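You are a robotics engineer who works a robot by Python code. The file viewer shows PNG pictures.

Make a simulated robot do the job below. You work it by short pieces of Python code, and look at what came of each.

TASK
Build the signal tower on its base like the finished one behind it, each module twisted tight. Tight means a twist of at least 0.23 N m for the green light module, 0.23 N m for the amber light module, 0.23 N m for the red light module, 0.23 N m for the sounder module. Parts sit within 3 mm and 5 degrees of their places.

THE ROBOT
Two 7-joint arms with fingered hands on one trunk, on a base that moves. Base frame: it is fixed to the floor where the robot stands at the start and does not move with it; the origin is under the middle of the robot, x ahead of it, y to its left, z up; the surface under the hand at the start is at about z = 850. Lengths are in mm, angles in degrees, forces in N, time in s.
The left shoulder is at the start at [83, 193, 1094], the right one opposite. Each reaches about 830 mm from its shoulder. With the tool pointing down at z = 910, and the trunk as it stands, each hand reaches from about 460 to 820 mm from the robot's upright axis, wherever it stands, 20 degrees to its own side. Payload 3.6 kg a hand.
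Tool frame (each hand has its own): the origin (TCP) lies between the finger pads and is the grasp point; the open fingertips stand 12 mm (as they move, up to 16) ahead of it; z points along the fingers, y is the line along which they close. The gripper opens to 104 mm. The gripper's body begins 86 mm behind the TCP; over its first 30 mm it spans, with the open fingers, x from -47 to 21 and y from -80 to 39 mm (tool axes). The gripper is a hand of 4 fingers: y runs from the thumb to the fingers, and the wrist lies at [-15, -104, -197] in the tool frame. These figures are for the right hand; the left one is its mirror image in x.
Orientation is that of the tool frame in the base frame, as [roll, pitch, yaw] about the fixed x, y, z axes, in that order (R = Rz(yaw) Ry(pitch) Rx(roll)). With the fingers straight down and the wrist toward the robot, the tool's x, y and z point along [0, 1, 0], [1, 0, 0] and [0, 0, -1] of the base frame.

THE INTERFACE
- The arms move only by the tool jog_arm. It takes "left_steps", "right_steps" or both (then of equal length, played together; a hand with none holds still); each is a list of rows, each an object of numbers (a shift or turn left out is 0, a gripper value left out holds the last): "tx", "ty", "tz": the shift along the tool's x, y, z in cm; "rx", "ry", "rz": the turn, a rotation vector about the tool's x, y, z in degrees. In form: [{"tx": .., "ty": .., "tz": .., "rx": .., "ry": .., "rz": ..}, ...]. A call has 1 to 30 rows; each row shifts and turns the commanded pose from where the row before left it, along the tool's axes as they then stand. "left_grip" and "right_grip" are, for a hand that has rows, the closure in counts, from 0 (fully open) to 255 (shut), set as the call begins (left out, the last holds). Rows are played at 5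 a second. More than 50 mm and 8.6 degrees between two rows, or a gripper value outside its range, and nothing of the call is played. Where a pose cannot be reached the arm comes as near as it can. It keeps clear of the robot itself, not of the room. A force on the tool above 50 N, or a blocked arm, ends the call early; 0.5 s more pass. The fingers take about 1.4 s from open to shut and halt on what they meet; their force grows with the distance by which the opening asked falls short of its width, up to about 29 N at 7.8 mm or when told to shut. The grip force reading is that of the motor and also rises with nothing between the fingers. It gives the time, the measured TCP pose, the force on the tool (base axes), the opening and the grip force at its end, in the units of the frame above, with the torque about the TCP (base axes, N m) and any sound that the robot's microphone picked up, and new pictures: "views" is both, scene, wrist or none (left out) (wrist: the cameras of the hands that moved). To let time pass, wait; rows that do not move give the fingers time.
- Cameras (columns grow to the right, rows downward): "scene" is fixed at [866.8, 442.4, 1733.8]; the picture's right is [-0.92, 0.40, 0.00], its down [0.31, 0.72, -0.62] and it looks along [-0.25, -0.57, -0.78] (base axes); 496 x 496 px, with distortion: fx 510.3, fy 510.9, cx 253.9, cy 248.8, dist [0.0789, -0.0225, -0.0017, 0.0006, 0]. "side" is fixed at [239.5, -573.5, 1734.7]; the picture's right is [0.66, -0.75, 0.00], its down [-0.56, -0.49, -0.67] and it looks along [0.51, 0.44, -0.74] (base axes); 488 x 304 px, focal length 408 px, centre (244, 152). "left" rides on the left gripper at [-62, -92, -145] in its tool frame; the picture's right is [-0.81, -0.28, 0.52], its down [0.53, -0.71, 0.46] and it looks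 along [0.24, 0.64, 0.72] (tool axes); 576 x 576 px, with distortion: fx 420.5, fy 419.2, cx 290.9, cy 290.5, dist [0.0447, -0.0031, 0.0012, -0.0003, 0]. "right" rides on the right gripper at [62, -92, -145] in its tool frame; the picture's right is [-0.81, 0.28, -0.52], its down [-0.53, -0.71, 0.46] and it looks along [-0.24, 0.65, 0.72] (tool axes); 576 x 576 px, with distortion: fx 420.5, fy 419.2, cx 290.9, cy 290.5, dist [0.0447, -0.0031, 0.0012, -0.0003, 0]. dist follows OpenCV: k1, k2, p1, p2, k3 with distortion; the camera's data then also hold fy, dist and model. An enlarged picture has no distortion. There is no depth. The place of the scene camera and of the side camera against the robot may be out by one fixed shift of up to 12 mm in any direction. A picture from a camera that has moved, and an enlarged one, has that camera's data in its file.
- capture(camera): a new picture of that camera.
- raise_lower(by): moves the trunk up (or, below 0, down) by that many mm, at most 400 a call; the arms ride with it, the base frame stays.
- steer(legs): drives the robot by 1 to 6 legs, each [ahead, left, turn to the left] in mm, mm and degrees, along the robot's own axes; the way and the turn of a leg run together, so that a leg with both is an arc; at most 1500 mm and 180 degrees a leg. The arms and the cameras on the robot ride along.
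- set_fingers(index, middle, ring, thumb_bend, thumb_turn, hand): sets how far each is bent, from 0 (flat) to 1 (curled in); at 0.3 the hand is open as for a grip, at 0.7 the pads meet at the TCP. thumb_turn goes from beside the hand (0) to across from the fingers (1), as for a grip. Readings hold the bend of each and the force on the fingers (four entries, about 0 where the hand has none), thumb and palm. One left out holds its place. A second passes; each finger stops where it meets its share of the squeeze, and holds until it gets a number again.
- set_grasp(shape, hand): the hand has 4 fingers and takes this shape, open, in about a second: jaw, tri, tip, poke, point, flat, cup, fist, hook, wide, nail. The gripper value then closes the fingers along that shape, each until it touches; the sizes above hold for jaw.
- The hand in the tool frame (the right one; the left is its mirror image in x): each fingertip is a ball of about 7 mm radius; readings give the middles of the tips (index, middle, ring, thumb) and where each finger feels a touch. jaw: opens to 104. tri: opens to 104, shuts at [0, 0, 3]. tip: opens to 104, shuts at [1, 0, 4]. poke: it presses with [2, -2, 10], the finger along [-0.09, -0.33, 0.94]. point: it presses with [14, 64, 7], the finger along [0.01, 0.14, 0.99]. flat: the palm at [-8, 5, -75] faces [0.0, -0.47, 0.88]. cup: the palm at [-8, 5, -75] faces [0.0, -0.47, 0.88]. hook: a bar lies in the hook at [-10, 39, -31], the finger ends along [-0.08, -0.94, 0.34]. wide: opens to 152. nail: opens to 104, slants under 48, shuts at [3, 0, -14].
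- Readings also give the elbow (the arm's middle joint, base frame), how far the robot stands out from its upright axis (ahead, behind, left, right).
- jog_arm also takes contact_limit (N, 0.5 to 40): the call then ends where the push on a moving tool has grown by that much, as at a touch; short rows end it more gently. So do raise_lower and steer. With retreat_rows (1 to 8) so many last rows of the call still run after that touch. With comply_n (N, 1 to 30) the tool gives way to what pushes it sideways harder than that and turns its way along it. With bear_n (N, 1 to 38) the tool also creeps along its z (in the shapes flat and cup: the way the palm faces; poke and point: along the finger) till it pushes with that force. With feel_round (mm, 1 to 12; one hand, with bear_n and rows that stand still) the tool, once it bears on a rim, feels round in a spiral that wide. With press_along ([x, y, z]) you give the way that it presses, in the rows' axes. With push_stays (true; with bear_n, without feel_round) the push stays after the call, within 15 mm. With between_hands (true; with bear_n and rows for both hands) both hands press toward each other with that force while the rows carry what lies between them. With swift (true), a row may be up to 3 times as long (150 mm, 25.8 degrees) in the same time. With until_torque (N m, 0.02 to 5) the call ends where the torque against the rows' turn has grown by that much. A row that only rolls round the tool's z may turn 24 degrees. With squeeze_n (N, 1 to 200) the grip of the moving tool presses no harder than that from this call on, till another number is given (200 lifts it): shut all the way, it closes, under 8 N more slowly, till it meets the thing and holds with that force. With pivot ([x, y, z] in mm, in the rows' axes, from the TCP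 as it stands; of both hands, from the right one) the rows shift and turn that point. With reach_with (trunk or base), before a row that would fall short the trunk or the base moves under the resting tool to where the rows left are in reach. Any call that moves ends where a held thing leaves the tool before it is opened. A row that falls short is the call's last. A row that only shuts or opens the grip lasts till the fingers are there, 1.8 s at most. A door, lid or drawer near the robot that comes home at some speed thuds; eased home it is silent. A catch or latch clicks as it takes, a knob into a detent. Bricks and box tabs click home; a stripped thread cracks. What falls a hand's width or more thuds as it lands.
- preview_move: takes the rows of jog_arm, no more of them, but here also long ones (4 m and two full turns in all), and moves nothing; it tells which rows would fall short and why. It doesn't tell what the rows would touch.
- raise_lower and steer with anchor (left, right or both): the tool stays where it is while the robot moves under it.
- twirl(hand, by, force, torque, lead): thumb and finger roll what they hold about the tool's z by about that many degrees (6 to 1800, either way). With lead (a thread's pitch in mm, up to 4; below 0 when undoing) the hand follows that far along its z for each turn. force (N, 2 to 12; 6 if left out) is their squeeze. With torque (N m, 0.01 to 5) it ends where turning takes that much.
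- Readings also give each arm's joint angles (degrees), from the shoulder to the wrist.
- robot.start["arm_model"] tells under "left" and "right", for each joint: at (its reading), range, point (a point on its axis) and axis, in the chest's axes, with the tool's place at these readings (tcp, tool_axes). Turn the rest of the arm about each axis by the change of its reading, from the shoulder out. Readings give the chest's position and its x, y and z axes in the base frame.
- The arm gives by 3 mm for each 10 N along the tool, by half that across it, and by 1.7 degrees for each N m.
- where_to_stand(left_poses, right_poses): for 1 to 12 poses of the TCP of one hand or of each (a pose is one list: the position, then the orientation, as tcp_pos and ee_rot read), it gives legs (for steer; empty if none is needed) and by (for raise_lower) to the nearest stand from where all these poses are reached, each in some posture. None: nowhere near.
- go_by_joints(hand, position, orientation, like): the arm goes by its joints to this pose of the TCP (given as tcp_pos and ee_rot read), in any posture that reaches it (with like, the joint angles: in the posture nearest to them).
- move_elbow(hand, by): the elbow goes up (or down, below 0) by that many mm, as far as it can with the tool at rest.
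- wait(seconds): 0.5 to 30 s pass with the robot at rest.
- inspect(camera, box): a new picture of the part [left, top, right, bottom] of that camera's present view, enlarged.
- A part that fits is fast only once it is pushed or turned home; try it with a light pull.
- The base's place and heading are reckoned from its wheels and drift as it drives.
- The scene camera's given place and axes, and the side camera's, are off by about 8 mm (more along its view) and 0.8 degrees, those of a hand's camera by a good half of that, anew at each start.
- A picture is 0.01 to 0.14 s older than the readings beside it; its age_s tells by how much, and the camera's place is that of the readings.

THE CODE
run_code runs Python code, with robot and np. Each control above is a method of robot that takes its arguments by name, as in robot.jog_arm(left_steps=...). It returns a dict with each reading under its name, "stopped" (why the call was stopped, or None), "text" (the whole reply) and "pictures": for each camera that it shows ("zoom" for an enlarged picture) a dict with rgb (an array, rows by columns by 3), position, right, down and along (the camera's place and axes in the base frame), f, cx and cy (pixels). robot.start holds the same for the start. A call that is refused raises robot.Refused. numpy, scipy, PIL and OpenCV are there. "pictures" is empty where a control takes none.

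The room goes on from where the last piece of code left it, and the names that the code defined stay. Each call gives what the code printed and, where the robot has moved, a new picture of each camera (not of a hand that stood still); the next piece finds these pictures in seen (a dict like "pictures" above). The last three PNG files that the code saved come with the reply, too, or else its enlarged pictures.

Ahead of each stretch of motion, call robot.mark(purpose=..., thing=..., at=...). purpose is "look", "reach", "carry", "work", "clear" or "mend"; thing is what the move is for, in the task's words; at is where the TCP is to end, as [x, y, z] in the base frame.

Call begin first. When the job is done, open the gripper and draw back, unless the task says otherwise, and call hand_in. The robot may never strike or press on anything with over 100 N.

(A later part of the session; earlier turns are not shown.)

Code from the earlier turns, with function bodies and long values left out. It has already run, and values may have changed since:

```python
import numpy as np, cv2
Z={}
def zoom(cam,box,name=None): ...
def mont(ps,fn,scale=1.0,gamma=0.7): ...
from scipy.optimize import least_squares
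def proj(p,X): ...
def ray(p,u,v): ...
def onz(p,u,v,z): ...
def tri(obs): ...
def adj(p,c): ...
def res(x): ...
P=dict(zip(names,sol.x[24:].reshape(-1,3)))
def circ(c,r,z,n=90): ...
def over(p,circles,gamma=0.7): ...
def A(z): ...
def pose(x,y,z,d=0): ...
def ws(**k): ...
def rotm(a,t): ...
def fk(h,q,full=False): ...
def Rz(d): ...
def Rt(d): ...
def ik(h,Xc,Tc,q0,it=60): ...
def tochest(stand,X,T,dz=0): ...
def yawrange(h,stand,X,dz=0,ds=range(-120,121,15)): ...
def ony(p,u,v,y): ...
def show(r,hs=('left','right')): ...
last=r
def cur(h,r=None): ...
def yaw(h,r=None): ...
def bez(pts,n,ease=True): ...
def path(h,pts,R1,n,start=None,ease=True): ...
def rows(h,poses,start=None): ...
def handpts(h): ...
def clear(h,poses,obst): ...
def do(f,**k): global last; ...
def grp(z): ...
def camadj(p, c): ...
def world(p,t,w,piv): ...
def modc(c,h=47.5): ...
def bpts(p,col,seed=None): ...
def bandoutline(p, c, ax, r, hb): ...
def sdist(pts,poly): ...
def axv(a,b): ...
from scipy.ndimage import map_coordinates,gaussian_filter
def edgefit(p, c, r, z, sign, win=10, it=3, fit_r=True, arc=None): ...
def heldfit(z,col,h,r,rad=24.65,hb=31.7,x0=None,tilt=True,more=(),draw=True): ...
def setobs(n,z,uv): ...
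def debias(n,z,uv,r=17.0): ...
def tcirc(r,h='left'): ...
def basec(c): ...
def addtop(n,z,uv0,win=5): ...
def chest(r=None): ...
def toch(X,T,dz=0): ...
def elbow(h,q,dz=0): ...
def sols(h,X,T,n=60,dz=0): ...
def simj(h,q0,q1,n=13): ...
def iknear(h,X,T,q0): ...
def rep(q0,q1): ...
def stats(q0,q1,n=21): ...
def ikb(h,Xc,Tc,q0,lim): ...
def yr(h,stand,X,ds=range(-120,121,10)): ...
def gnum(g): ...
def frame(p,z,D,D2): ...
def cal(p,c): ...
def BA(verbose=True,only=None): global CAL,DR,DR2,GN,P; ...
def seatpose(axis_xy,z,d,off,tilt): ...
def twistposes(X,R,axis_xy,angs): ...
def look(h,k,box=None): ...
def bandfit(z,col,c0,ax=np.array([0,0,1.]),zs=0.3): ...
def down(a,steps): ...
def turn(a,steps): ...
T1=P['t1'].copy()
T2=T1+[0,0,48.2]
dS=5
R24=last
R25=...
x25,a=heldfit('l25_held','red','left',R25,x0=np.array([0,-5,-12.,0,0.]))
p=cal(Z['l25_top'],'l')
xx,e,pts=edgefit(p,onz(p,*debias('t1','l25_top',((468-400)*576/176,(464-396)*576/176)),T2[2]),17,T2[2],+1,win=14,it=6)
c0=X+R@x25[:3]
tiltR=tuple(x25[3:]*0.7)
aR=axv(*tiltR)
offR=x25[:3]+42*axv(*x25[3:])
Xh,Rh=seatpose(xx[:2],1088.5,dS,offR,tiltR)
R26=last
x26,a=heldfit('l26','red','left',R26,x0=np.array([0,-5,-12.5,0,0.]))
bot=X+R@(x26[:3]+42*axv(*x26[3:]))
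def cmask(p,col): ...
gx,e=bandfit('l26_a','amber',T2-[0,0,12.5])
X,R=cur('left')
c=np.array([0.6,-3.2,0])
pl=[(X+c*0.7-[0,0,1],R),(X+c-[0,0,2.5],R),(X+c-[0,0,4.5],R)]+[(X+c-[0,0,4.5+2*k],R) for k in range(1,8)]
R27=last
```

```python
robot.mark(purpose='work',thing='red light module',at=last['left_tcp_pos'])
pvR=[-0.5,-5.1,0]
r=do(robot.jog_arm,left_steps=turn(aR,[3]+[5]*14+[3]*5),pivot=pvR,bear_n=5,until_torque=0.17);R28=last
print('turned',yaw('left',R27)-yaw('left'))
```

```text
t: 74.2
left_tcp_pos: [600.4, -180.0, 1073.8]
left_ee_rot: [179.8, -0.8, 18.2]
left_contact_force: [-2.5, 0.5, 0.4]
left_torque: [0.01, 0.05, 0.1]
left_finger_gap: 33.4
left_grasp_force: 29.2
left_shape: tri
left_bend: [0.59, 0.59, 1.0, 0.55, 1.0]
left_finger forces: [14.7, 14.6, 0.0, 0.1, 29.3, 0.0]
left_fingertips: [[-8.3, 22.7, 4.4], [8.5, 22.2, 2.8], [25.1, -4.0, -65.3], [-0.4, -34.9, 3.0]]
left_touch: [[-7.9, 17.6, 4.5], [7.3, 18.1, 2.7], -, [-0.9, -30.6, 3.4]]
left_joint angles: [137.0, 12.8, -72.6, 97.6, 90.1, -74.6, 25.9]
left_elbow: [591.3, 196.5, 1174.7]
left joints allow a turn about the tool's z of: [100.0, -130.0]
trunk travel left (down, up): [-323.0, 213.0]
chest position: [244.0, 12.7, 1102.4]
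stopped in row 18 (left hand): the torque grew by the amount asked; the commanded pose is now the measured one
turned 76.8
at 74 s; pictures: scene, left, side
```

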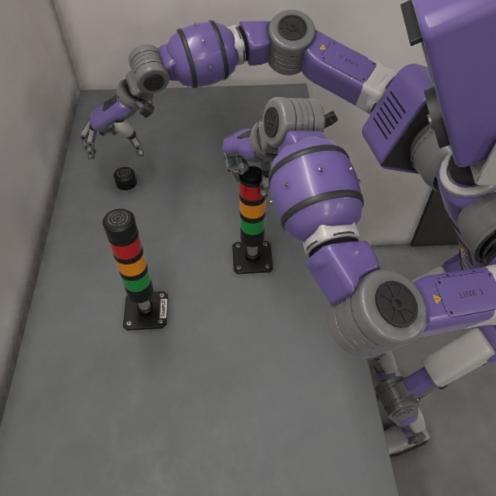

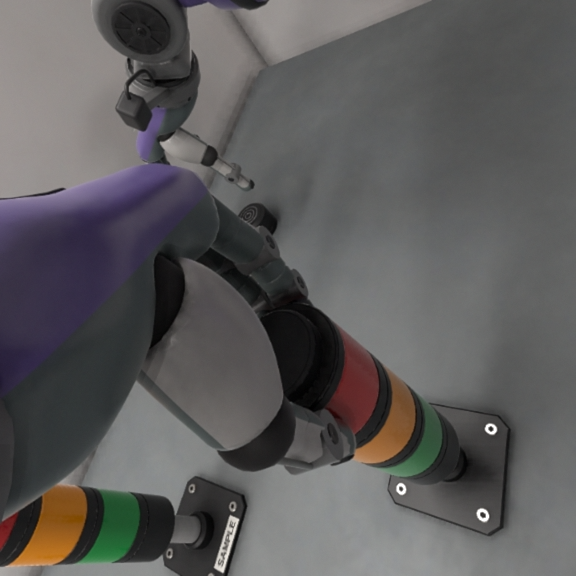

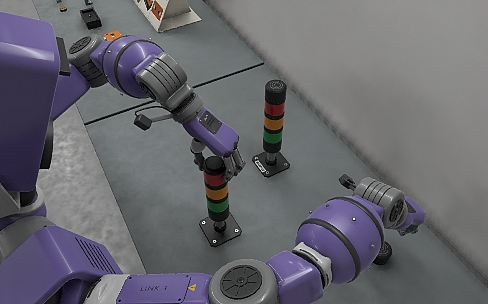

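```python
r=do(robot.jog_arm,left_steps=turn(aR,[2]*5+[1.0]*16),pivot=pvR,until_torque=0.28);R29=last
print('turned',yaw('left',R27)-yaw('left'))
```

```text
t: 78.3
left_tcp_pos: [599.5, -180.6, 1075.5]
left_ee_rot: [-179.9, -0.6, 3.3]
left_contact_force: [-2.0, -0.1, -0.7]
left_torque: [-0.04, -0.02, 0.27]
left_finger_gap: 33.1
left_grasp_force: 28.9
left_shape: tri
left_bend: [0.59, 0.59, 1.0, 0.55, 1.0]
left_finger forces: [15.0, 16.7, 0.1, 0.0, 30.9, 0.0]
left_fingertips: [[-8.3, 22.7, 4.4], [8.5, 22.2, 2.8], [25.1, -4.0, -65.3], [-0.4, -34.9, 3.0]]
left_touch: [[-7.2, 18.4, 3.8], [7.6, 17.5, 3.3], -, [0.5, -30.6, 3.0]]
left_joint angles: [133.2, 11.7, -68.9, 92.9, 96.7, -75.6, 7.0]
left_elbow: [598.3, 190.2, 1156.8]
left joints allow a turn about the tool's z of: [80.0, -140.0]
trunk travel left (down, up): [-323.0, 213.0]
chest position: [244.3, 12.7, 1102.4]
stopped in row 13 (left hand): the torque grew by the amount asked; the commanded pose is now the measured one
turned 91.7
at 78 s; pictures: scene, left, side
```

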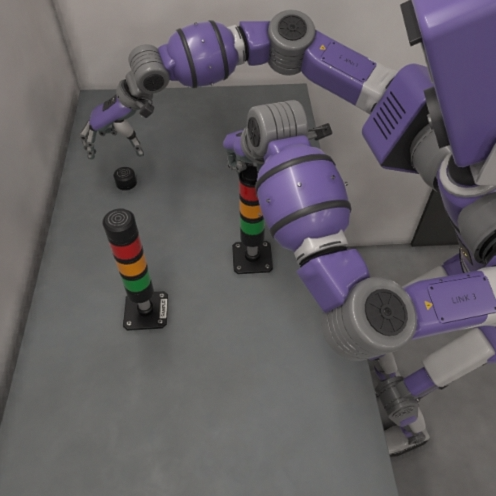

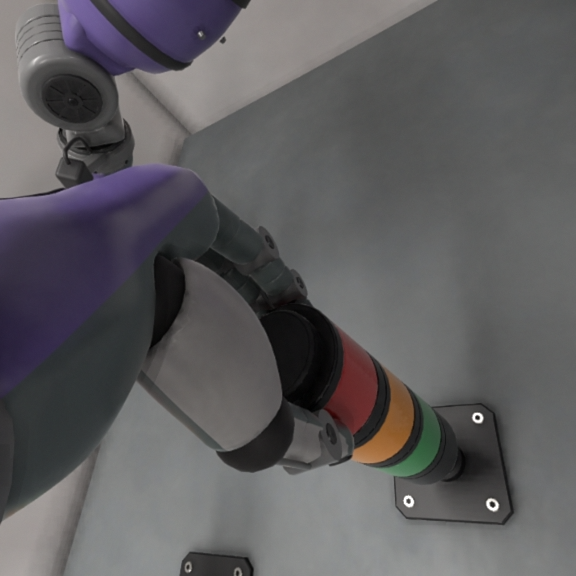

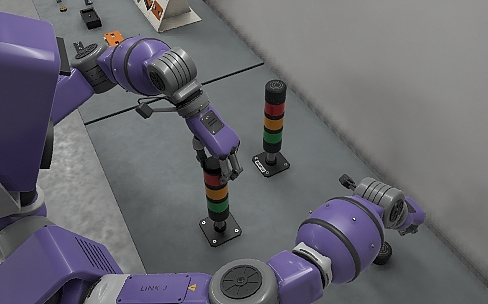

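```python
r=do(robot.jog_arm,left_steps=turn(aR,[1.0]*4),pivot=pvR,until_torque=0.17);R30=last
print('turned',yaw('left',R27)-yaw('left'))
sn=P['snd'].copy();T3=T1+[0,0,96.4]
X,R=cur('left')
up=[(X+[0,0,dz],R) for dz in(10,28,48)]
pl=up+path('left',[[X[0],X[1]+10,1165],[610,-20,1170],[640,190,1100]],Rt(-20),13,start=up[-1])
print(clear('left',pl[3:],{'sample':(P['sample'],25,1131),'tower':(T1,25,1100)}))
print(robot.preview_move(left_steps=rows('left',pl))['text'])
pr=path('right',[[sn[0],sn[1],920],[sn[0],sn[1],900],[sn[0],sn[1],871]],Rt(-22),7)
Xs=np.r_[T1[:2],1114.5];dS=68
pc=path('right',[[sn[0],sn[1],1000],[720,-420,1140],[640,-300,1150],[622,-236,1146]],Rt(60),14,start=pr[-1])
print(clear('right',pc,{'sample':(P['sample'],25,1131),'tower':(T1,25,1100)}))
print(robot.preview_move(right_steps=rows('right',pr[-1:]+pc[1::2]+[(Xs+[0,0,14],Rt(dS)),(Xs,Rt(dS))]+twistposes(Xs,Rt(dS),T1[:2],np.arange(1,14)*8)))['text'])
```

```text
t: 79.7
left_tcp_pos: [599.7, -180.6, 1075.5]
left_ee_rot: [179.9, -0.5, 1.0]
left_contact_force: [-1.8, -1.4, -0.5]
left_torque: [0.0, 0.04, 0.47]
left_finger_gap: 33.4
left_grasp_force: 29.1
left_shape: tri
left_bend: [0.58, 0.59, 1.0, 0.55, 0.99]
left_finger forces: [15.7, 16.6, 0.0, 0.0, 32.0, 0.0]
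left_fingertips: [[-8.3, 22.7, 4.4], [8.7, 22.1, 2.3], [25.1, -4.0, -65.3], [-2.2, -35.0, 3.1]]
left_touch: [[-7.4, 18.6, 3.6], [8.3, 17.7, 3.4], -, [-0.9, -30.7, 2.5]]
left_joint angles: [132.6, 11.4, -68.2, 92.0, 97.8, -76.0, 3.9]
left_elbow: [595.6, 192.0, 1152.5]
left joints allow a turn about the tool's z of: [80.0, -150.0]
trunk travel left (down, up): [-323.0, 213.0]
chest position: [244.4, 12.6, 1102.4]
stopped in row 4 (left hand): the torque grew by the amount asked; the commanded pose is now the measured one
turned 94.0
{'sample': 142, 'tower': 26}
every row is in reach
left fingertips at the last pose, as now bent (base frame): [[661.0, 174.0, 1095.0], [667.0, 189.0, 1096.0], [649.0, 214.0, 1165.0], [610.0, 200.0, 1096.0]]
{'sample': 134, 'tower': 35}
every row is in reach
right fingertips at the last pose, as now bent (base frame): [[649.0, -199.0, 1111.0], [639.0, -213.0, 1111.0], [581.0, -190.0, 1170.0], [557.0, -142.0, 1112.0]]
at 80 s; pictures: scene, side
```

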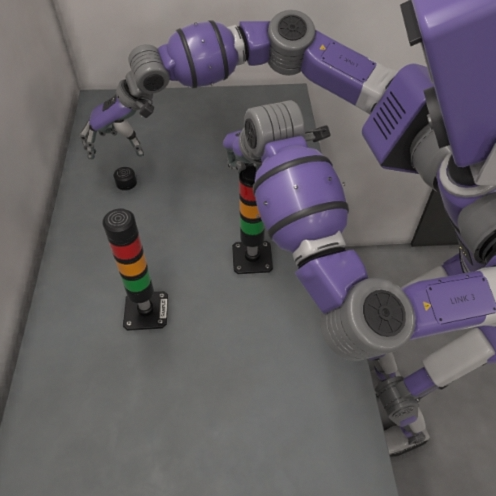

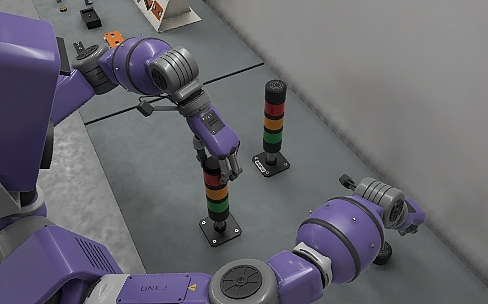

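```python
robot.mark(purpose='clear',thing='red light module',at=[630,95,1150])
r=do(robot.jog_arm,left_steps=[{}],left_grip=30)
X,R=cur('left')
up=[(X+[0,0,dz],R) for dz in(10,28,48)]
pl=up+path('left',[[X[0],X[1]+10,1160],[615,-40,1165],[630,95,1150]],Rt(-50),9,start=up[-1])
pr=path('right',[[sn[0],sn[1],920],[sn[0],sn[1],900],[sn[0],sn[1],871]],Rt(-22),7)
pv=robot.preview_move(left_steps=rows('left',pl),right_steps=[{}]*5+rows('right',pr));print(pv['text']);assert 'every row is in reach' in pv['text']
robot.mark(purpose='reach',thing='sounder module',at=[sn[0],sn[1],871])
r=do(robot.jog_arm,left_steps=rows('left',pl),right_steps=[{}]*5+rows('right',pr));R31=last
zoom('right',[170,280,370,480],'r31_snd')
mont([over(cal(Z['r31_snd'],'r'),[(sn,25,sn[2]-5),(sn,25,852),(sn,0.3,sn[2])])],'a.png',gamma=1)
```

```text
t: 81.2
left_tcp_pos: [600.0, -180.6, 1075.5]
left_ee_rot: [179.9, -0.7, 0.3]
left_contact_force: [-0.2, 0.0, 0.4]
left_mean force: [-0.05, -0.09, -0.1]
left_torque: [-0.02, 0.0, -0.02]
left_finger_gap: 91.3
left_grasp_force: 0.2
left_shape: tri
left_bend: [0.35, 0.35, 0.95, 0.35, 0.98]
left_finger forces: [0.1, 0.0, 0.1, 0.0, 0.0, 0.1]
left_fingertips: [[-8.6, 52.8, 3.6], [7.8, 51.8, 4.2], [25.4, -7.4, -56.1], [0.4, -53.7, 3.1]]
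left_joint angles: [132.5, 11.3, -68.1, 91.6, 98.1, -76.2, 3.0]
left_elbow: [595.9, 187.8, 1156.9]
left joints allow a turn about the tool's z of: [80.0, -150.0]
trunk travel left (down, up): [-323.0, 213.0]
chest position: [244.5, 12.6, 1102.4]
every row is in reach
left fingertips at the last pose, as now bent (base frame): [[656.0, 49.0, 1145.0], [668.0, 60.0, 1145.0], [644.0, 117.0, 1205.0], [594.0, 136.0, 1146.0]]
right fingertips at the last pose, as now bent (base frame): [[843.0, -516.0, 867.0], [836.0, -531.0, 867.0], [775.0, -524.0, 926.0], [740.0, -483.0, 868.0]]
t: 84.1
left_tcp_pos: [628.2, 94.8, 1148.2]
left_ee_rot: [179.7, 0.2, 39.9]
left_contact_force: [-1.0, 0.3, 0.6]
left_torque: [-0.03, 0.0, 0.01]
left_finger_gap: 91.4
left_grasp_force: 0.0
left_shape: tri
left_bend: [0.35, 0.35, 0.95, 0.35, 0.98]
left_finger forces: [0.1, 0.0, 0.0, 0.1, 0.0, 0.0]
left_fingertips: [[-8.6, 52.8, 3.6], [7.8, 51.8, 4.2], [25.4, -7.4, -56.1], [0.4, -53.7, 3.1]]
left_joint angles: [139.9, 54.2, -58.6, 113.5, 103.8, -91.8, 25.4]
left_elbow: [515.1, 405.0, 1166.4]
right_tcp_pos: [788.9, -502.4, 870.3]
right_ee_rot: [180.0, -0.1, 67.8]
right_contact_force: [-0.6, -0.1, -0.7]
right_torque: [0.01, 0.01, 0.0]
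right_finger_gap: 91.0
right_grasp_force: 0.1
right_shape: tri
right_bend: [0.34, 0.35, 0.95, 0.36, 0.98]
right_finger forces: [0.0, 0.1, 0.1, 0.1, 0.0, 0.0]
right_fingertips: [[8.1, 53.4, 3.8], [-9.4, 53.2, 4.0], [-24.9, -7.2, -55.2], [0.1, -53.9, 3.1]]
right_joint angles: [-41.7, 129.8, 54.3, 61.9, 92.7, -40.1, 29.3]
right_elbow: [407.9, -433.3, 1135.2]
left joints allow a turn about the tool's z of: [110.0, -80.0]
right joints allow a turn about the tool's z of: [60.0, -40.0]
trunk travel left (down, up): [-323.0, 213.0]
chest position: [243.2, 13.2, 1105.8]
at 84 s; pictures: scene, right, left, side, a.png
```

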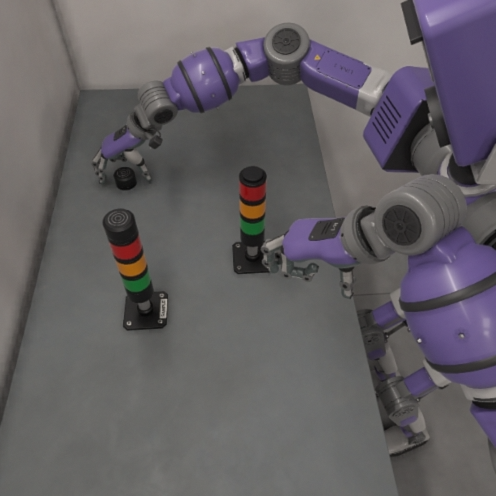

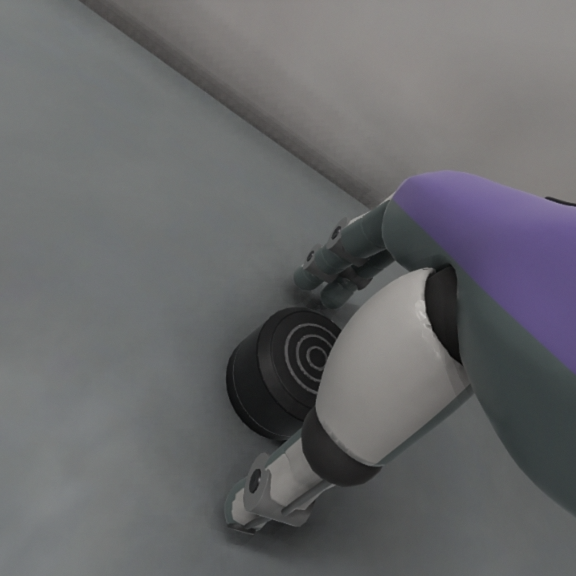

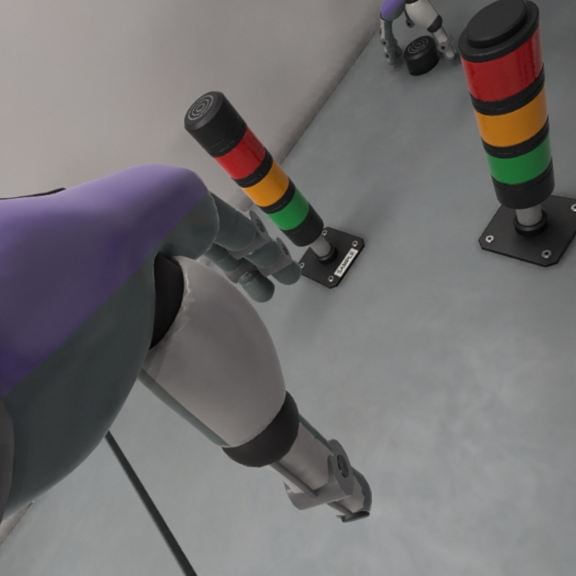

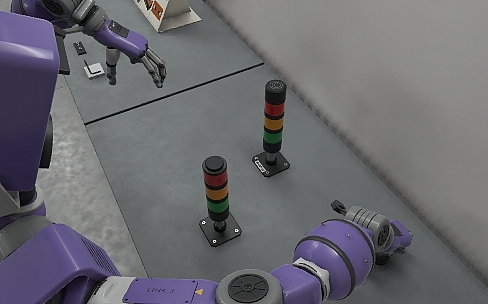

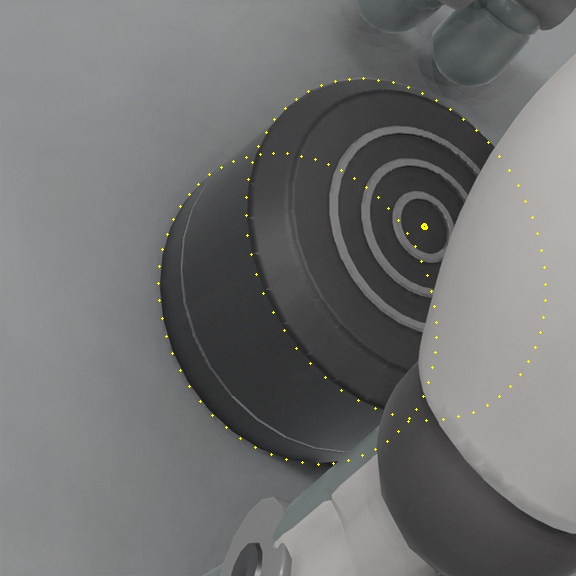

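```python
r=do(robot.jog_arm,right_steps=[{}],right_grip=255,squeeze_n=14);R32=last
if last['right_grasp_force']>8 and 35<last['right_finger_gap']<52:
    zoom('right',[170,280,370,480],'r32_snd')
    robot.mark(purpose='carry',thing='sounder module',at=[T1[0],T1[1],1114])
    X,R=cur('right')
    pc=path('right',[[X[0],X[1],1000],[720,-420,1140],[640,-300,1148],[618,-236,1142]],Rt(55),14)
    pv=robot.preview_move(right_steps=rows('right',pc));print(pv['text']);assert 'every row is in reach' in pv['text']
    r=do(robot.jog_arm,right_steps=rows('right',pc),squeeze_n=200);R33=last
```

```text
t: 86.4
right_tcp_pos: [789.0, -502.5, 870.6]
right_ee_rot: [180.0, -0.1, 67.9]
right_contact_force: [0.3, 0.2, 0.2]
right_mean force: [0.04, 0.07, 0.08]
right_torque: [-0.01, -0.02, 0.0]
right_finger_gap: 44.1
right_grasp_force: 13.6
right_shape: tri
right_bend: [0.54, 0.54, 0.96, 0.51, 1.0]
right_finger forces: [2.4, 2.0, 0.1, 0.0, 4.4, 0.0]
right_fingertips: [[9.2, 28.6, 3.6], [-9.1, 27.4, 4.4], [-24.7, -6.2, -55.6], [-0.1, -31.6, 3.4]]
right_touch: [[6.1, 22.9, 4.9], [-6.7, 23.3, 4.2], -, [0.0, -24.8, 2.3]]
right_joint angles: [-41.6, 129.8, 54.3, 61.9, 92.7, -40.1, 29.3]
right_elbow: [407.9, -433.3, 1135.2]
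right joints allow a turn about the tool's z of: [60.0, -40.0]
trunk travel left (down, up): [-323.0, 213.0]
chest position: [243.3, 13.2, 1105.8]
every row is in reach
right fingertips at the last pose, as now bent (base frame): [[629.0, -208.0, 1138.0], [643.0, -218.0, 1138.0], [636.0, -256.0, 1198.0], [602.0, -261.0, 1139.0]]
t: 89.7
right_tcp_pos: [620.5, -235.2, 1141.1]
right_ee_rot: [-179.7, 0.2, 144.8]
right_contact_force: [-0.6, -0.2, 0.1]
right_torque: [-0.01, -0.01, -0.01]
right_finger_gap: 36.6
right_grasp_force: 28.9
right_shape: tri
right_bend: [0.55, 0.55, 1.0, 0.55, 1.0]
right_finger forces: [13.6, 14.8, 0.1, 0.1, 27.1, 0.0]
right_fingertips: [[8.4, 25.5, 3.9], [-9.3, 27.0, 4.2], [-25.5, -3.6, -66.5], [-0.1, -29.4, 2.6]]
right_touch: [[8.0, 23.5, 3.5], [-8.5, 22.7, 3.9], -, [0.4, -25.3, 2.5]]
right_joint angles: [-14.3, 122.7, 78.7, 95.9, 129.3, -77.8, -21.2]
right_elbow: [338.9, -448.3, 1218.2]
right joints allow a turn about the tool's z of: [130.0, -70.0]
trunk travel left (down, up): [-323.0, 213.0]
chest position: [243.8, 12.4, 1105.2]
at 90 s; pictures: scene, right, side, 197_zoom.png
```

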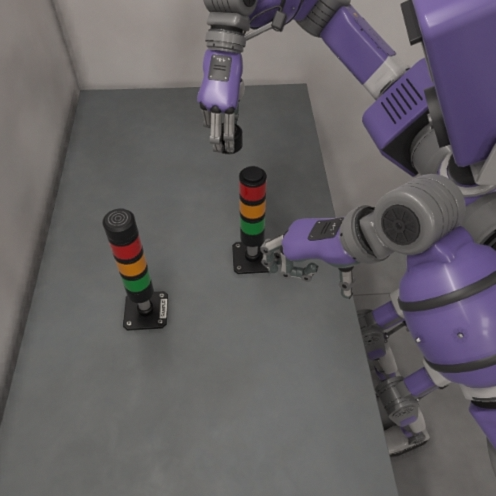

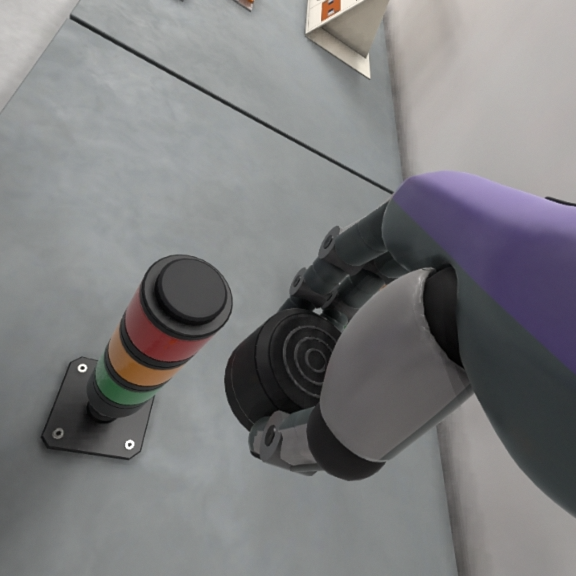

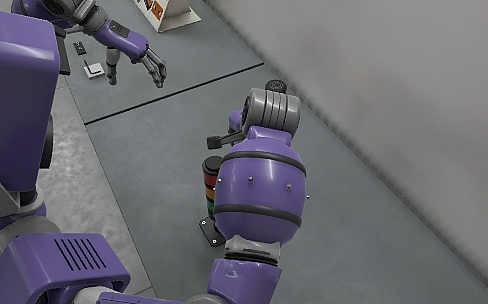

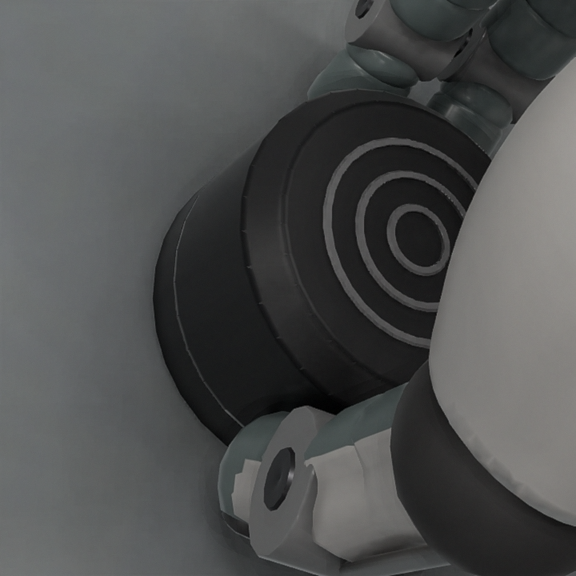

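```python
zoom('right',[170,280,370,480],'r33_snd');zoom('right',[115,235,255,375],'r33_top')
def ringc(p,uv0):
    # centre of the innermost light ring
    G=gaussian_filter(p['rgb'].astype(float).mean(2),1.0);c=np.array(uv0,float)
    for _ in range(2):
        t=np.radians(np.r_[np.arange(50,310,6)]);s=np.arange(14,42,.25)
        pr=map_coordinates(G,[c[1]+np.sin(t)[:,None]*s,c[0]+np.cos(t)[:,None]*s],order=1);rr=s[pr.argmax(1)]
        pts=c+np.c_[np.cos(t),np.sin(t)]*rr[:,None]
    return pts
def sndfit(z,rr,uv0,box):
    p=cal(Z[z],'r');X,R=cur('right',rr);rp=ringc(p,uv0)
    G=gaussian_filter(p['rgb'].astype(float).mean(2),1.0)
    def geo(x):return X+R@x[:3],-(R@axv(x[3],x[4]))
    def ring(c,ax,r):
        e1=np.cross(ax,[1,0,0.]);e1/=np.linalg.norm(e1);e2=np.cross(ax,e1);t=np.linspace(0,2*np.pi,200)[:,None];return proj(p,c+r*(np.cos(t)*e1+np.sin(t)*e2))
    # outline points: strongest step along rows, left side of the picture
    sp=[]
    for v in range(box[0],box[1],4):
        g=-np.gradient(G[v,120:330]);u=120+np.argmax(g>0.6*g.max());u=u+np.argmax(g[u-120:u-114]);sp.append([u,v])
    sp=np.array(sp,float)
    def f(x):
        c,ax=geo(x);return np.r_[sdist(rp,ring(c,ax,x[5])),sdist(sp,bandoutline(p,c-5*ax,ax,25,29)),x[3:5]/3,(x[2]+15.5)/0.3]
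    s=least_squares(f,[0,0,-15.5,0,0,4.],loss='cauchy',f_scale=2.0);s=least_squares(f,s.x,loss='cauchy');c,ax=geo(s.x);a=over(p,[])
    for u,v in np.vstack([rp,sp]):cv2.circle(a['rgb'],(int(u),int(v)),1,(0,255,255),-1)
    cv2.polylines(a['rgb'],[bandoutline(p,c-5*ax,ax,25,29).round().astype(np.int32),ring(c,ax,s.x[5]).round().astype(np.int32)],True,(255,255,0),1)
    print(z,s.x.round(2),np.median(np.abs(s.fun)).round(2));return s.x,a
x31,a=sndfit('r31_snd',R31,(423,227),(140,440))
x32,b=sndfit('r32_snd',R32,(418,239),(150,430))
x33,c=sndfit('r33_snd',R33,(421,230),(150,430));print(tcirc(R33,'right'))
p=cal(Z['r33_top'],'r');xx,e,pts=edgefit(p,onz(p,*debias('t1','r33_top',((192-115)*576/140,(288-235)*576/140)),T3[2]),17,T3[2],+1,win=14,it=6);print(xx,e,T3)
mont([a,c,over(p,[(xx,xx[2],T3[2]),(xx,25,T3[2]-7.5)])],'a.png',gamma=1)
```

```text
r31_snd [  0.14   1.97 -15.35  -0.21  -0.41   4.55] 0.32
r32_snd [  0.33  -0.22 -15.21  -0.1   -0.33   4.53] 0.29
r33_snd [ -0.77  -0.26 -15.58  -0.25  -0.66   4.67] 0.34
[ 0.88 -0.38]
[ 599.96710474 -174.59218215   17.10207994] 0.03469501019137056 [ 600.11406825 -174.23247608 1099.77857605]
at 90 s; pictures: a.png
```

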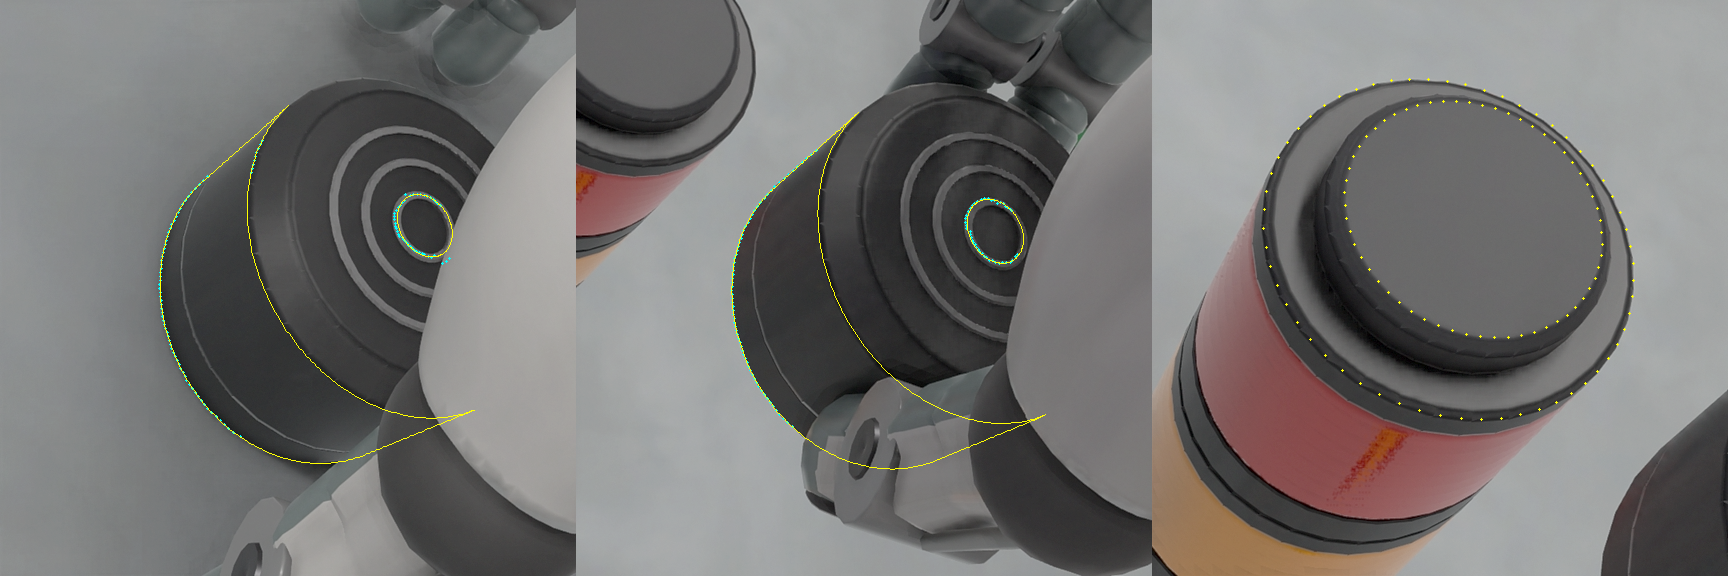

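```python
tiltS=(0,-0.2);aS=axv(*tiltS);offS=x33[:3]+34*axv(*tiltS)
Xh,Rh=seatpose(xx[:2],1127,68,offS,tiltS);print(Xh)
pr=path('right',[[Xh[0]+3,Xh[1]-9,1141],Xh],Rh,5)
r=do(robot.jog_arm,right_steps=rows('right',pr)+[{}]);R34=last
zoom('right',[170,280,370,480],'r34_snd');zoom('right',[130,320,310,500],'r34_red');look('right',34)
zoom('left',[430,0,576,146],'l34')
x34=x33.copy()
p33=cal(Z['r33_snd'],'r');p34=cal(Z['r34_snd'],'r');X,R=cur('right',R33);bot33=X+R@offS
M33=np.c_[p33['right'],p33['down'],p33['along']];M34=np.c_[p34['right'],p34['down'],p34['along']]
bot=p34['position']+M34@M33.T@(bot33-p33['position'])
gx,e=bandfit('r34_red','red',T3-[0,0,12.5]);print('sounder bottom - red axis',(bot-gx)[:2].round(2),round(e,2),'height over spigot',bot[2]-T3[2])
mont([over(cal(Z['r34_red'],'r'),[(gx,24.65,gx[2]),(gx,24.65,gx[2]-31.7),(bot,25,bot[2])]),over(Z['l34'],[]),over(Z['s34'],[])],'a.png',gamma=1)
```

```text
[ 599.37563267 -174.01020996 1127.        ]
t: 91.1
right_tcp_pos: [599.1, -174.7, 1127.6]
right_ee_rot: [179.7, -0.1, 158.0]
right_contact_force: [-0.5, 0.7, 0.7]
right_torque: [0.0, 0.0, 0.04]
right_finger_gap: 36.3
right_grasp_force: 28.8
right_shape: tri
right_bend: [0.55, 0.55, 1.0, 0.55, 1.0]
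right_finger forces: [13.5, 14.8, 0.0, 0.1, 27.1, 0.0]
right_fingertips: [[8.4, 25.5, 3.9], [-9.3, 27.0, 4.2], [-25.5, -3.6, -66.5], [-0.1, -29.4, 2.6]]
right_touch: [[6.8, 22.9, 3.6], [-8.1, 22.9, 4.7], -, [0.3, -24.6, 2.9]]
right_joint angles: [-17.6, 126.0, 82.2, 101.3, 134.3, -75.0, -25.9]
right_elbow: [356.3, -439.9, 1218.9]
right joints allow a turn about the tool's z of: [120.0, -70.0]
trunk travel left (down, up): [-323.0, 213.0]
chest position: [243.8, 11.6, 1102.4]
sounder bottom - red axis [ 1.92 -0.45] 0.3 height over spigot 9.025979364254908
at 91 s; pictures: scene, right, side, a.png
```

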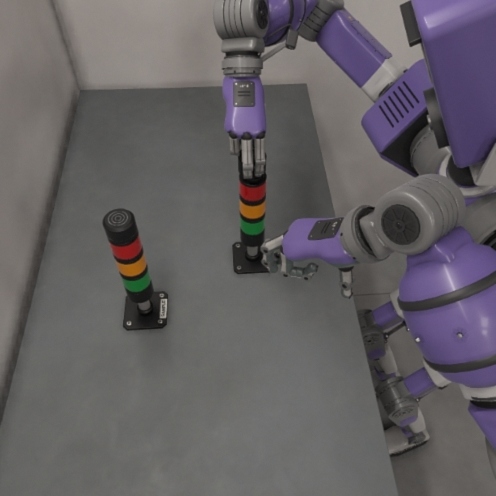

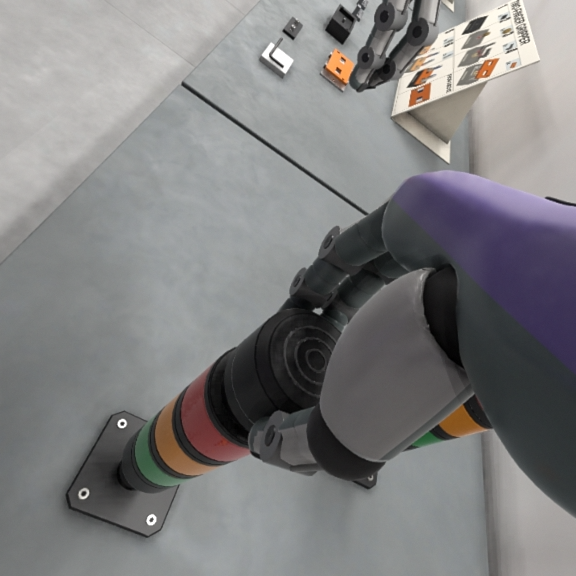

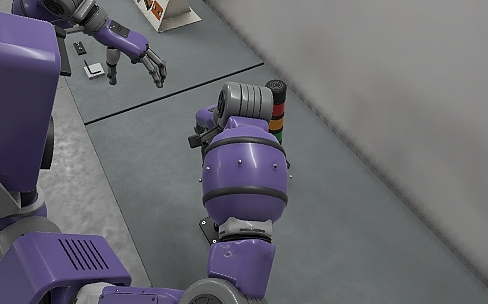

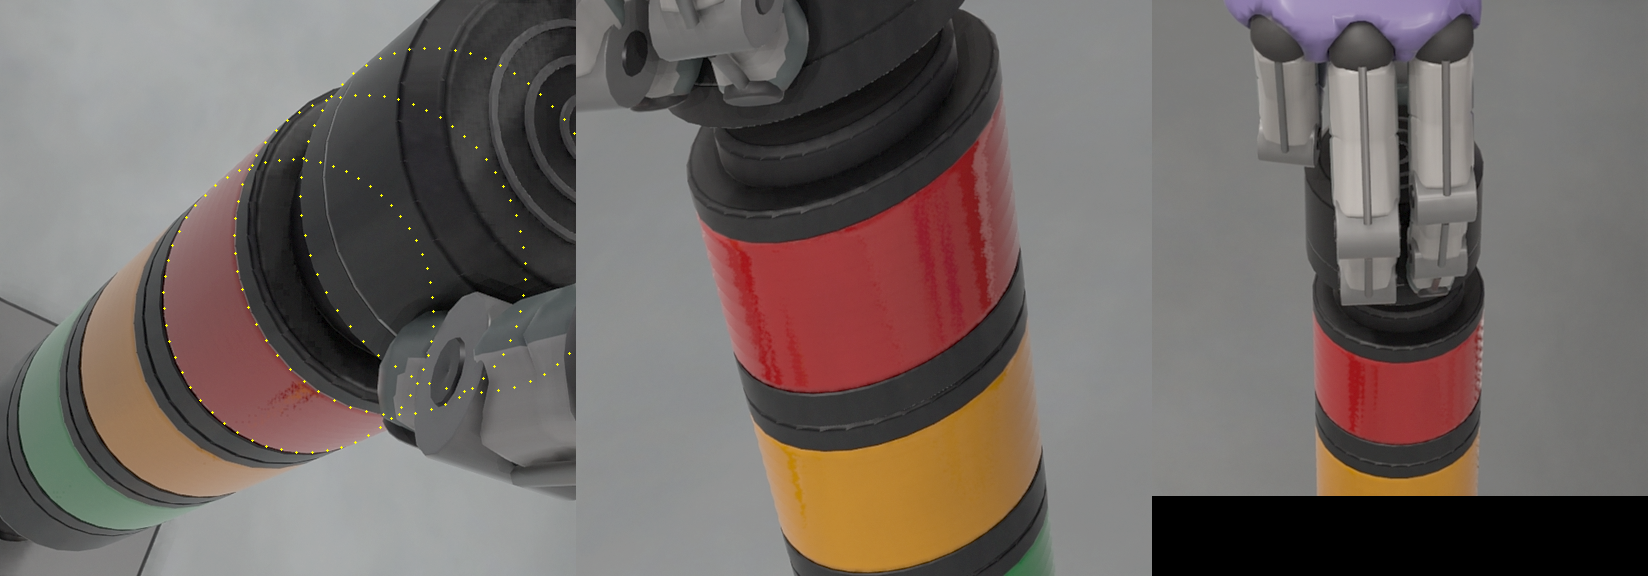

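```python
X,R=cur('right');c=np.array([-1.6,0.5,0])
pr=[(X+c*0.7-[0,0,2],R),(X+c-[0,0,5],R)]+[(X+c-[0,0,5+2*k],R) for k in range(1,8)]
robot.mark(purpose='carry',thing='sounder module',at=list(X+c-[0,0,13]))
r=do(robot.jog_arm,right_steps=rows('right',pr),contact_limit=5);R35=last;print(tcirc(last,'right'))
look('right',35);zoom('left',[430,0,576,146],'l35');mont([Z['r35'],Z['l35'],Z['s35']],'a.png')
```

```text
t: 93.5
right_tcp_pos: [597.1, -174.2, 1113.2]
right_ee_rot: [179.8, -0.1, 157.9]
right_contact_force: [1.0, -0.4, 1.3]
right_torque: [-0.14, 0.01, -0.06]
right_finger_gap: 36.3
right_grasp_force: 29.3
right_shape: tri
right_bend: [0.55, 0.55, 1.0, 0.55, 1.0]
right_finger forces: [13.6, 15.1, 0.1, 0.0, 27.8, 0.1]
right_fingertips: [[8.4, 25.5, 3.9], [-9.3, 27.0, 4.2], [-25.5, -3.6, -66.5], [-0.1, -29.4, 2.6]]
right_touch: [[6.7, 22.5, 4.0], [-9.0, 23.3, 4.6], -, [0.3, -25.4, 2.6]]
right_joint angles: [-18.3, 125.0, 81.2, 103.8, 133.2, -73.1, -25.6]
right_elbow: [355.2, -441.6, 1215.0]
right joints allow a turn about the tool's z of: [120.0, -70.0]
trunk travel left (down, up): [-322.0, 214.0]
chest position: [243.9, 11.7, 1102.4]
stopped in row 9 (right hand): the force on the tool changed by as much as was asked; the commanded pose now lies on the row's line, as far along as the tool got
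[-2.38 -0.68]
at 94 s; pictures: scene, right, side, a.png
```

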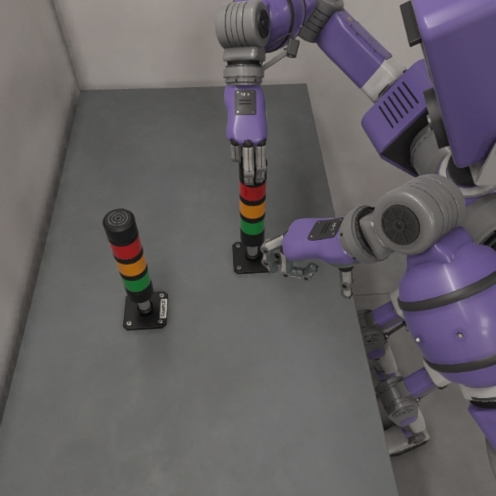

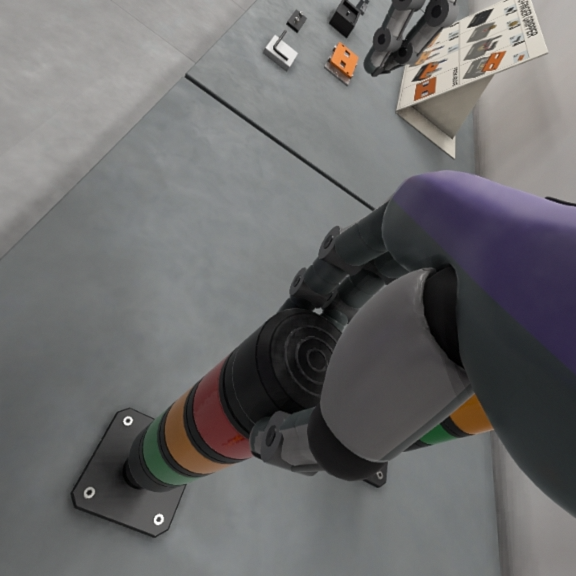

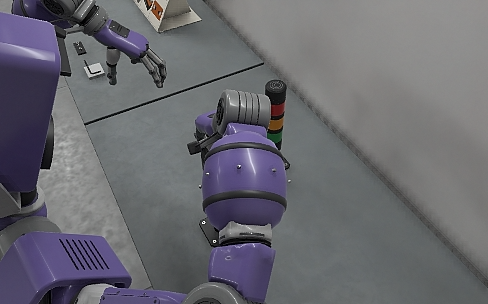

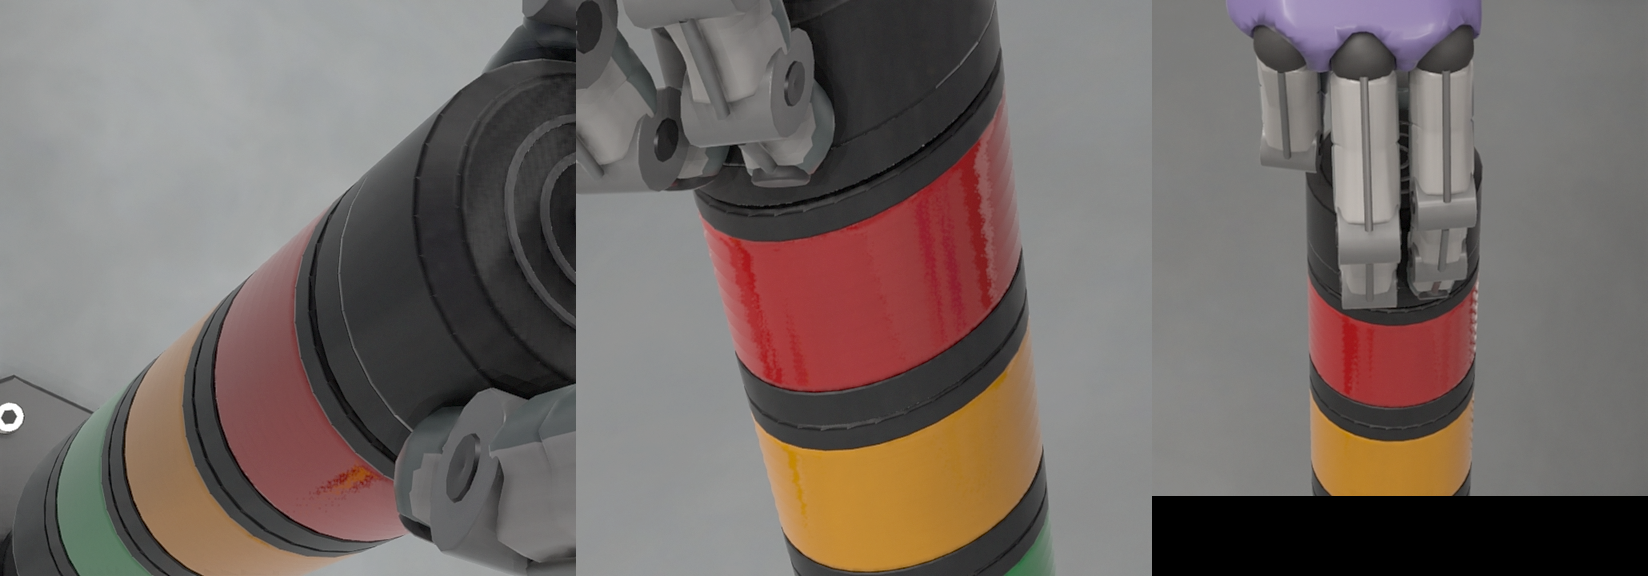

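```python
robot.mark(purpose='work',thing='sounder module',at=last['right_tcp_pos'])
pvS=[-0.6,-0.5,0]
r=do(robot.jog_arm,right_steps=turn(aS,[3]+[5]*14+[3]*5),pivot=pvS,bear_n=5,until_torque=0.2);R36=last
print('turned',yaw('right',R35)-yaw('right'))
zoom('left',[430,0,576,146],'l36');look('right',36);mont([Z['r36'],Z['l36'],Z['s36']],'a.png')
```

```text
t: 98.3
right_tcp_pos: [599.1, -174.7, 1112.7]
right_ee_rot: [179.5, -0.3, 76.8]
right_contact_force: [1.8, -0.1, 1.7]
right_torque: [0.0, 0.04, 0.14]
right_finger_gap: 35.6
right_grasp_force: 28.8
right_shape: tri
right_bend: [0.55, 0.54, 1.0, 0.55, 1.0]
right_finger forces: [16.4, 14.4, 0.1, 0.0, 28.2, 0.1]
right_fingertips: [[8.7, 27.8, 4.0], [-9.3, 27.0, 4.2], [-26.6, -3.1, -65.7], [-0.1, -29.4, 2.6]]
right_touch: [[8.1, 22.7, 4.4], [-7.8, 23.3, 4.1], -, [1.4, -24.2, 2.9]]
right_joint angles: [8.0, 135.9, 61.2, 122.7, 101.3, -74.7, 75.6]
right_elbow: [315.4, -395.1, 1304.9]
right joints allow a turn about the tool's z of: [40.0, -150.0]
trunk travel left (down, up): [-322.0, 214.0]
chest position: [243.8, 11.5, 1102.4]
stopped in row 19 (right hand): the torque grew by the amount asked; the commanded pose is now the measured one
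turned 81.1
at 98 s; pictures: scene, right, side, a.png
```

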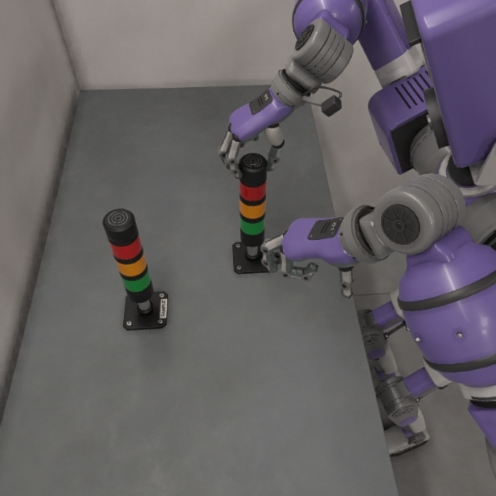

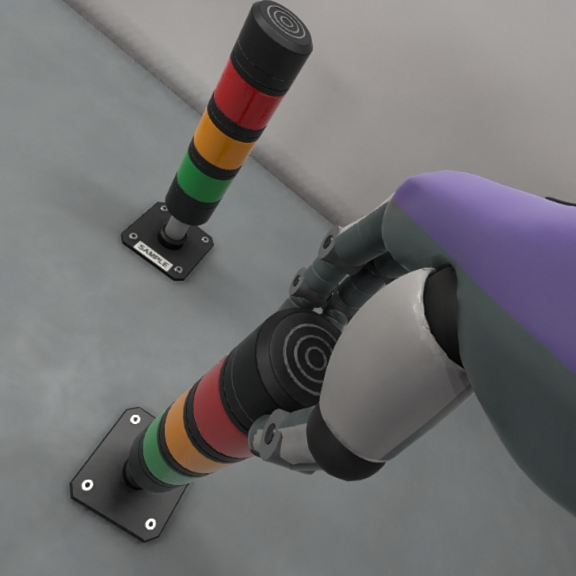

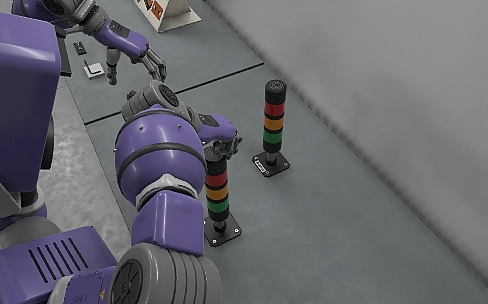

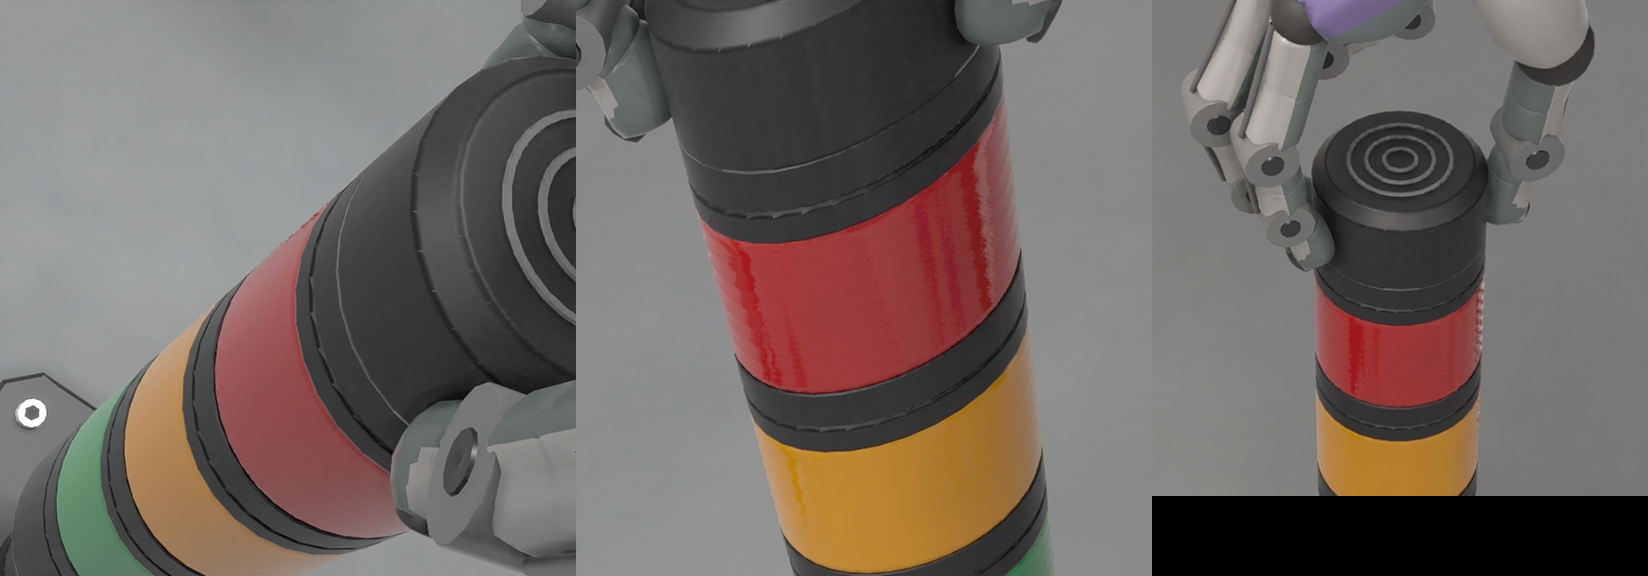

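```python
r=do(robot.jog_arm,right_steps=turn(aS,[1.5]*4+[1.0]*14),pivot=pvS,until_torque=0.29);R37=last
print('turned',yaw('right',R35)-yaw('right'))
```

```text
t: 102.0
right_tcp_pos: [599.6, -174.2, 1112.5]
right_ee_rot: [179.5, -0.4, 63.5]
right_contact_force: [0.3, 0.7, -0.4]
right_torque: [0.01, 0.0, 0.42]
right_finger_gap: 34.8
right_grasp_force: 28.6
right_shape: tri
right_bend: [0.55, 0.54, 1.0, 0.58, 1.0]
right_finger forces: [15.9, 15.6, 0.0, 0.0, 29.5, 0.0]
right_fingertips: [[9.7, 26.4, 3.8], [-8.9, 28.0, 3.5], [-26.6, -3.1, -65.7], [-0.5, -28.8, 2.7]]
right_touch: [[8.2, 23.2, 4.2], [-6.9, 23.4, 4.2], -, [0.1, -24.0, 2.8]]
right_joint angles: [9.0, 141.2, 60.3, 121.3, 102.1, -80.0, 89.0]
right_elbow: [326.1, -369.5, 1321.0]
right joints allow a turn about the tool's z of: [30.0, -170.0]
trunk travel left (down, up): [-321.0, 215.0]
chest position: [243.2, 11.8, 1101.4]
stopped in row 12 (right hand): the torque grew by the amount asked; the commanded pose is now the measured one
turned 94.4
at 102 s; pictures: scene, right, side
```

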